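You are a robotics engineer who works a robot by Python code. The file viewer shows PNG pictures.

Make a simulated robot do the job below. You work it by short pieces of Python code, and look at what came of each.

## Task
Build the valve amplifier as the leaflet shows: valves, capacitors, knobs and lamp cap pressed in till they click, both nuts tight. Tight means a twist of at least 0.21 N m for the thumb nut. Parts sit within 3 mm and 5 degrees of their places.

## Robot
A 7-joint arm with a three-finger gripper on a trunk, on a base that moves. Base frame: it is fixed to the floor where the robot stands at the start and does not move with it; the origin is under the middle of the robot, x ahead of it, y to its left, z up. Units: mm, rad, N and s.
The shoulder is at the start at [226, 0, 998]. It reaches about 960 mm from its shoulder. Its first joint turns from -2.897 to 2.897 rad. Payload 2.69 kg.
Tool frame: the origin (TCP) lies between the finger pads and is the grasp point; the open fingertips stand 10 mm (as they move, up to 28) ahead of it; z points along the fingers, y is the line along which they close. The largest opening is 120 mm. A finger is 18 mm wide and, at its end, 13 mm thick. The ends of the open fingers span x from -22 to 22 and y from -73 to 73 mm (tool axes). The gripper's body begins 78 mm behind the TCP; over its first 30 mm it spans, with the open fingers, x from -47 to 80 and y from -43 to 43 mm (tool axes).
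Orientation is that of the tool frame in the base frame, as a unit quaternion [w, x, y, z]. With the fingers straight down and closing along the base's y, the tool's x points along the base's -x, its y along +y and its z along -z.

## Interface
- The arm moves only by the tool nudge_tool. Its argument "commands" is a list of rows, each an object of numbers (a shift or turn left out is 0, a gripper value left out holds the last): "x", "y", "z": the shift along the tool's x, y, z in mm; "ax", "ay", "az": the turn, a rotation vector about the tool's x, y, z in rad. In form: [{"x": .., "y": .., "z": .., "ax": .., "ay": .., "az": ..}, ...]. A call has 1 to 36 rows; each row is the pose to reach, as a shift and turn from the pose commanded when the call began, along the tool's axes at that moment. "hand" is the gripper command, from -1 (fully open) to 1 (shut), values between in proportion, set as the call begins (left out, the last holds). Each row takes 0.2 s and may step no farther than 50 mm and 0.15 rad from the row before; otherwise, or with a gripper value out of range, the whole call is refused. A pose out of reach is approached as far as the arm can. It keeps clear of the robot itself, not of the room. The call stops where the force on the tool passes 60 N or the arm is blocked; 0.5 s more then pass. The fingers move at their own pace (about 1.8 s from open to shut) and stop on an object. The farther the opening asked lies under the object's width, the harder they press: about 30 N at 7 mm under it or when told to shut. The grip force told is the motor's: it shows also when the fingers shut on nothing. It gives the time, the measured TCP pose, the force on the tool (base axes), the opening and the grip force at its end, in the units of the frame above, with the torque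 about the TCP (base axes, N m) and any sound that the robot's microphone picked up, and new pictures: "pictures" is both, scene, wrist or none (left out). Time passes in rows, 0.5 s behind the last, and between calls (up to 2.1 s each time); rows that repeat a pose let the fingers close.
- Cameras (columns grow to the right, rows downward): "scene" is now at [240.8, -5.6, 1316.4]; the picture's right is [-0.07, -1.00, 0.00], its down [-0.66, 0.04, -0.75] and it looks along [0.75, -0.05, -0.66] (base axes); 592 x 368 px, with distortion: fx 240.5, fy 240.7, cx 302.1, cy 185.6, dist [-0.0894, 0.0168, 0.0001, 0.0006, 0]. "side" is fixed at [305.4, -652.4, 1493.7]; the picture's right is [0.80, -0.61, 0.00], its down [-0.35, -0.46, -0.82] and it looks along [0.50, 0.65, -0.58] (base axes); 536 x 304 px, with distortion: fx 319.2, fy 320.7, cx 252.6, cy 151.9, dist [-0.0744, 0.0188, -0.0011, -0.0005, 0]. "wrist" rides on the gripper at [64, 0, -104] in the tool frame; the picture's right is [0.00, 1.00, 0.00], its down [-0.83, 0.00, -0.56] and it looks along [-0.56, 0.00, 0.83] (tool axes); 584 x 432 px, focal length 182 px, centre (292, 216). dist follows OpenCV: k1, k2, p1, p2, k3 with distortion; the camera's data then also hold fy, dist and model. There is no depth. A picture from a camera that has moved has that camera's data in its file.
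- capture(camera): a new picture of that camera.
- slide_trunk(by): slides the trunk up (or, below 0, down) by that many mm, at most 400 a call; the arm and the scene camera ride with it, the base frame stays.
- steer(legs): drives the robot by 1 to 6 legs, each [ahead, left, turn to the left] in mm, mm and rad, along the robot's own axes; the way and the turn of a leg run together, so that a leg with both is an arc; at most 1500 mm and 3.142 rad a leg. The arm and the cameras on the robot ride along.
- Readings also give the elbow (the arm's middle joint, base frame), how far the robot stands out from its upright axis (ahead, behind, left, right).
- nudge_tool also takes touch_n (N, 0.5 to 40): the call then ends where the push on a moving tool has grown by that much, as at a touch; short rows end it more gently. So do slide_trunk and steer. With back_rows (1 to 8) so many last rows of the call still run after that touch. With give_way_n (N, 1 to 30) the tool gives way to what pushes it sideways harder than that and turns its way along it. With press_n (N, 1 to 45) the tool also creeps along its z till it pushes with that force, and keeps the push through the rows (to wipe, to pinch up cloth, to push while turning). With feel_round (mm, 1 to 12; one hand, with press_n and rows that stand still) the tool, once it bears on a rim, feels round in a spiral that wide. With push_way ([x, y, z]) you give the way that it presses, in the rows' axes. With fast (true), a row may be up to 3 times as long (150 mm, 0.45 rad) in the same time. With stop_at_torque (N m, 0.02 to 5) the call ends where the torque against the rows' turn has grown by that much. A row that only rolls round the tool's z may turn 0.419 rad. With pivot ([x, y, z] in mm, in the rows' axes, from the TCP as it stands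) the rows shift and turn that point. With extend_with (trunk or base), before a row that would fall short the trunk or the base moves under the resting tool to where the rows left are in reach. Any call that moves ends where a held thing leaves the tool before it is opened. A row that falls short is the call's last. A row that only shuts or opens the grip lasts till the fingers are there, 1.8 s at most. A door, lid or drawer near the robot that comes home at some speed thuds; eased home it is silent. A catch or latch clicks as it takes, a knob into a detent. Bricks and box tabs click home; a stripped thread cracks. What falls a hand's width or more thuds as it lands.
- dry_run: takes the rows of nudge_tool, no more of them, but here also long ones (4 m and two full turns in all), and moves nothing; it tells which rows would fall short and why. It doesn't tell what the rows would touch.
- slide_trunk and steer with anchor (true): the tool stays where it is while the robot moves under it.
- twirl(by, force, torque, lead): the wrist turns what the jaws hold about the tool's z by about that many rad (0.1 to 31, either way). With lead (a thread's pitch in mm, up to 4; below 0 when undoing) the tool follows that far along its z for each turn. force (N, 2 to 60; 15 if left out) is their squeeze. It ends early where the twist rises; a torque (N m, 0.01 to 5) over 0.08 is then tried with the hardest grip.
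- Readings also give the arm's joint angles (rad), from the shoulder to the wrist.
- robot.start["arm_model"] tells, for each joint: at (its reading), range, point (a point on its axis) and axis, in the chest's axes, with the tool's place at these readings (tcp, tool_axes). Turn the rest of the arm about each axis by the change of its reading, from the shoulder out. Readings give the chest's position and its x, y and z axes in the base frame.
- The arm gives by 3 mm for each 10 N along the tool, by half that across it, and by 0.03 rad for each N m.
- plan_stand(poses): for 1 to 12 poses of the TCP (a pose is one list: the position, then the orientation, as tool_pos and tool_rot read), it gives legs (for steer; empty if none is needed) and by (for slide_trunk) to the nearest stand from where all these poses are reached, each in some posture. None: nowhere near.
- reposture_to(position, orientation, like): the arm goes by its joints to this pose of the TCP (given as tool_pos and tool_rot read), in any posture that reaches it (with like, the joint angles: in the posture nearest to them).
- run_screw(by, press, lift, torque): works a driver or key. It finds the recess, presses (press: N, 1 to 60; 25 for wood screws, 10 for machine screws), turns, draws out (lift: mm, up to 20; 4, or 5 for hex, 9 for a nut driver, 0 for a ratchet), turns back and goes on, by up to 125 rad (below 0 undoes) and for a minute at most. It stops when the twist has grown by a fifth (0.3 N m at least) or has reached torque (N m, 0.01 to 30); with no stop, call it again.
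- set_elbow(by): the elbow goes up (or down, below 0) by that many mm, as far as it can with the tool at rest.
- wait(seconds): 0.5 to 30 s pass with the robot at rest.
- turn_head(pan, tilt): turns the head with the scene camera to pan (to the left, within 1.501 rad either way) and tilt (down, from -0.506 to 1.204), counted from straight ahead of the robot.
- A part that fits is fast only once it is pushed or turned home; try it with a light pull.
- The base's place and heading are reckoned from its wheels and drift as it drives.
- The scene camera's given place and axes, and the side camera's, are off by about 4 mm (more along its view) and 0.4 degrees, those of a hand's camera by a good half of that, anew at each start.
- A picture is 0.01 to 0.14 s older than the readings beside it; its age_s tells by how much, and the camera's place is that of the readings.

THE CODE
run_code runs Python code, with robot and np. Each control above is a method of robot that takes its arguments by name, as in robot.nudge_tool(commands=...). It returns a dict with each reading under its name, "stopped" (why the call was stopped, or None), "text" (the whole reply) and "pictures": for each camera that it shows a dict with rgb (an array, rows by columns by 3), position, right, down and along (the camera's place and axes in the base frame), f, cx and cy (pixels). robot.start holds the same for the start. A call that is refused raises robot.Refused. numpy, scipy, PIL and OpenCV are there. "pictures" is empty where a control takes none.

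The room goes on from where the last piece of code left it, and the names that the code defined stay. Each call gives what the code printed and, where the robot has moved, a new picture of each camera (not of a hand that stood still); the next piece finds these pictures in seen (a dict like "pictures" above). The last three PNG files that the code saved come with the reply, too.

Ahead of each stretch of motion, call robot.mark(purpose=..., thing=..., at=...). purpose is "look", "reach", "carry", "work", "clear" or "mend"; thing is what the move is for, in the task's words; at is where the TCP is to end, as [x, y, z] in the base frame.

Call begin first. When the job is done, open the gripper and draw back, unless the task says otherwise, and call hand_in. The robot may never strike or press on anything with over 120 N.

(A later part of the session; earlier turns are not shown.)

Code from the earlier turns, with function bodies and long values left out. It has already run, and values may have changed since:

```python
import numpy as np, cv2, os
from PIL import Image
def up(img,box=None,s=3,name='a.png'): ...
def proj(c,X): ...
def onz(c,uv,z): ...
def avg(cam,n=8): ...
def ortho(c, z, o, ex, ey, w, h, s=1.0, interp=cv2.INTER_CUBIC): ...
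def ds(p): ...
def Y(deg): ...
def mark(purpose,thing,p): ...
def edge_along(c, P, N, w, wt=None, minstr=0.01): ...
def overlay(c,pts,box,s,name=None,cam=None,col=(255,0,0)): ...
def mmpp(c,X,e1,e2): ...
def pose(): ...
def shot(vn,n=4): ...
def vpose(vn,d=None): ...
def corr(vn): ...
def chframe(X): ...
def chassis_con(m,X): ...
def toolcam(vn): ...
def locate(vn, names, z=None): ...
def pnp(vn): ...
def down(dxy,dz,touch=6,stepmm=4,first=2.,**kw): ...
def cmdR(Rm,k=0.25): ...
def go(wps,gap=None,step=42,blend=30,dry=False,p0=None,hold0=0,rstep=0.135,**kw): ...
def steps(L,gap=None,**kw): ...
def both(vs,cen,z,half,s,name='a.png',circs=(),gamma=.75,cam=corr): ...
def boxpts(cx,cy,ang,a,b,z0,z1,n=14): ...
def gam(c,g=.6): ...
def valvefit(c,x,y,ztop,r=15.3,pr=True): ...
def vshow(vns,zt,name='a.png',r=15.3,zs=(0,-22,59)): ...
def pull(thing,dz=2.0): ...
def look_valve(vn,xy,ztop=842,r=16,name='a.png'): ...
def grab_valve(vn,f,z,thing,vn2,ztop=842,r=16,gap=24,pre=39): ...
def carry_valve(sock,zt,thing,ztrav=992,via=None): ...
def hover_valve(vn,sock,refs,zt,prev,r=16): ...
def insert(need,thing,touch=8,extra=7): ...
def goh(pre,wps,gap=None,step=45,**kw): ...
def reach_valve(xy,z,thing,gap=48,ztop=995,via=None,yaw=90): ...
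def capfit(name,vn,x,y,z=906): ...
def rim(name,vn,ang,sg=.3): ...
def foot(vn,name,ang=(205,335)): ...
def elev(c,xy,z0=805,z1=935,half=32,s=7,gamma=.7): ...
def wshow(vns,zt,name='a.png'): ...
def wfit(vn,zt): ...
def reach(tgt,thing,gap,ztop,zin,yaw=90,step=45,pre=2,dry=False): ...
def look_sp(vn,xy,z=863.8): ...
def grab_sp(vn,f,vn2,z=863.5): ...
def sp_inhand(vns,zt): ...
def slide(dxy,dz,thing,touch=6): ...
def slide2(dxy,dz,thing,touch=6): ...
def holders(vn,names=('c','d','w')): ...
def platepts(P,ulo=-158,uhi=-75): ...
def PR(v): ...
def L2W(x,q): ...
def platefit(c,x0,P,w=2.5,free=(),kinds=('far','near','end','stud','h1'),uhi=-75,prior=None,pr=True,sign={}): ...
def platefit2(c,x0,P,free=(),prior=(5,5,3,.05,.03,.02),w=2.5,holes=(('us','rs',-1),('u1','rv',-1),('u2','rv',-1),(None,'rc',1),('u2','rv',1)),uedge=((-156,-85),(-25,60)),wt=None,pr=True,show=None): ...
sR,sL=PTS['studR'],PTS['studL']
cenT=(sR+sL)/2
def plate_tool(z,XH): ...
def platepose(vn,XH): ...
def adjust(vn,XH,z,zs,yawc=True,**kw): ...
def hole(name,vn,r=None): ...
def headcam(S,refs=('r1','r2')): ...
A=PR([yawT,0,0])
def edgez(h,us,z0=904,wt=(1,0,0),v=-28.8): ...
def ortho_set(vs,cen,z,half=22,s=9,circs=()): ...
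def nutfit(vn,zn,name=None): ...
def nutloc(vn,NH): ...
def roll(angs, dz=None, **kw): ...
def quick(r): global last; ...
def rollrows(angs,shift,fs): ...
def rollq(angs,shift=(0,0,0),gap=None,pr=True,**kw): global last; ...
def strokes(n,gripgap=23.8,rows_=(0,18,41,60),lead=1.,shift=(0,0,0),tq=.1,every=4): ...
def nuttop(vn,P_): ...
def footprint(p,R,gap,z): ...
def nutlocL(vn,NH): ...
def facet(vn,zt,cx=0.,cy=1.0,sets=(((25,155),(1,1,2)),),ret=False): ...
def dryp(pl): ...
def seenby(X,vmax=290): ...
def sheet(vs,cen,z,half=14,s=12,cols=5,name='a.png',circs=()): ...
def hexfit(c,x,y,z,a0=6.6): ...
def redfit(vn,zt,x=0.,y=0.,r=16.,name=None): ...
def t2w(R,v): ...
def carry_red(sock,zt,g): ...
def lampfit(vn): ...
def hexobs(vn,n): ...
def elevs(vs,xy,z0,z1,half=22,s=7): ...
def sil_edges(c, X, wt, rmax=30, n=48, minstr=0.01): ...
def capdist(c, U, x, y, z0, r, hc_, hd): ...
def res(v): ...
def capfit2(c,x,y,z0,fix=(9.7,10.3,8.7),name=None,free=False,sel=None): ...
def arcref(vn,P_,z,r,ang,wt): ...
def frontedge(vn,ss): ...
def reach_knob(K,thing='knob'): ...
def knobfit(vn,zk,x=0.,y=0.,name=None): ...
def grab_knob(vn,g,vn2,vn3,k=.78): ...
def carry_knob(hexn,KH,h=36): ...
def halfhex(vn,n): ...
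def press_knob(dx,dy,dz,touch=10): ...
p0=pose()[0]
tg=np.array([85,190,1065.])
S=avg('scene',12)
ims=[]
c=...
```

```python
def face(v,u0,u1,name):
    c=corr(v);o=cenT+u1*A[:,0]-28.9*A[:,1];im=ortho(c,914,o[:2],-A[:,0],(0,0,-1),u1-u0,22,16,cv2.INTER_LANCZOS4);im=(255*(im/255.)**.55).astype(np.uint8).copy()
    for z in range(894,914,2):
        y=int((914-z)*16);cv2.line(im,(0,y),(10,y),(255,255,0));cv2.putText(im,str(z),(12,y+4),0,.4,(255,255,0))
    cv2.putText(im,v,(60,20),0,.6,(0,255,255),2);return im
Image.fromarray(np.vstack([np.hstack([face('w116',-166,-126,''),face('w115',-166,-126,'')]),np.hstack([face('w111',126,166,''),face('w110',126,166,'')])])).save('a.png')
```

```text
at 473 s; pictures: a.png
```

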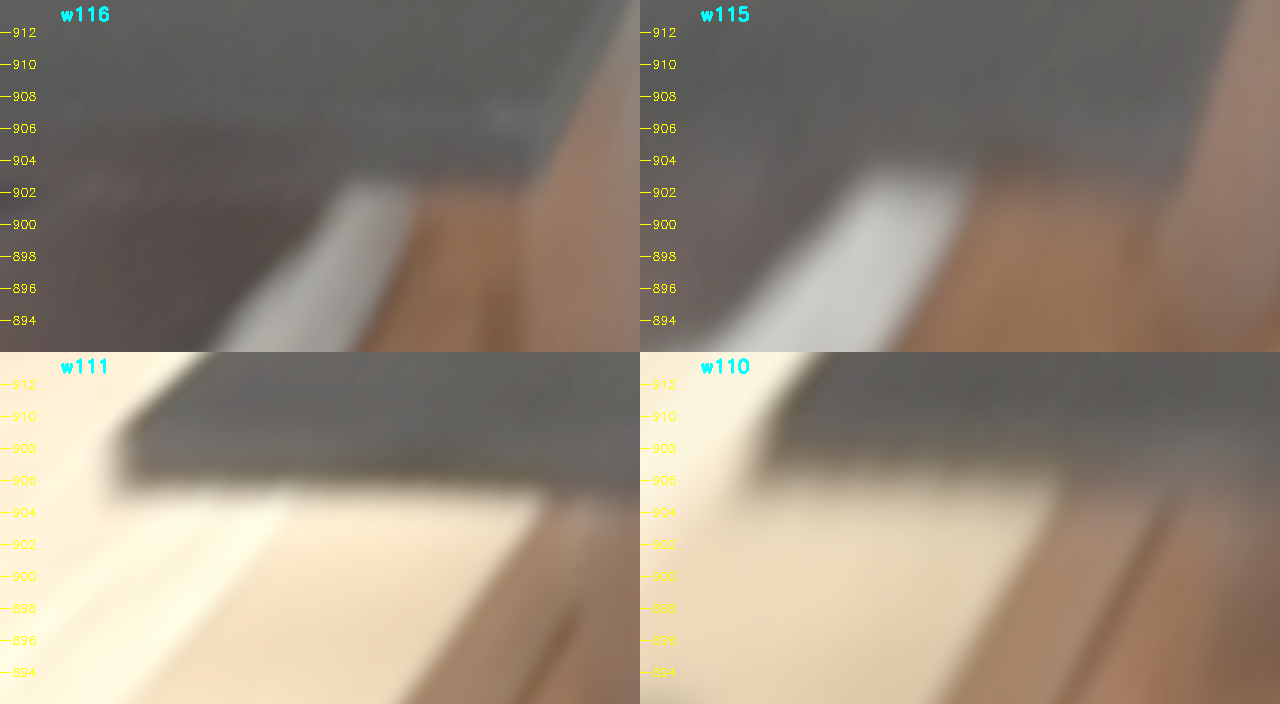

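```python
def edgeplane(vn,us,v0,z0,N,wt,w=3.5):
    c=corr(vn);Pp=[np.r_[(cenT+u*A[:,0]+v0*A[:,1])[:2],z0] for u in us];e=edge_along(c,Pp,[N]*len(Pp),w,wt,minstr=.002);Q=onz(c,e,z0)
    cv_=(c['position']-cenT)@A[:,1];v=np.median((Q-cenT)@A[:,1]);return v,(v-cv_)/(z0-c['position'][2]),len(Q)
for lab,us,tops,sides in(('left',np.arange(95,135,4.),('w83','w84'),('w110','w111')),('right',np.arange(-145,-95,4.),('w69',),('w115','w116'))):
    for v in tops: print(lab,v,'front top edge',np.round(edgeplane(v,us,-28.9,906.5,-A[:,1],(1,0,-1)),2),'rear',np.round(edgeplane(v,us,28.9,906.5,A[:,1],(1,0,-1)),2))
    for v in sides: print(lab,v,'front bottom edge',np.round(edgeplane(v,us,-28.9,902.7,-A[:,1],(1,0,-1)),2),vpose(v)[0].round(1))
```

```text
left w83 front top edge [-28.18   0.19  10.  ] rear [29.59 -0.17 10.  ]
left w84 front top edge [-28.14   0.2   10.  ] rear [29.83 -0.2  10.  ]
left w110 front bottom edge [-28.23  -0.48  10.  ] [ 99.4 470.7 915.4]
left w111 front bottom edge [-27.82  -0.67  10.  ] [100.4 470.2 881.1]
right w69 front top edge [-29.27   0.18  13.  ] rear [28.72 -0.21 13.  ]
right w115 front bottom edge [-27.75  -0.47  13.  ] [ 97.8 198.3 914.6]
right w116 front bottom edge [-28.37  -0.66  12.  ] [ 97.5 196.3 880.8]
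at 473 s; pictures: none, as the robot has not moved
```

Request:
hand_in()

```text
Handed in.
```

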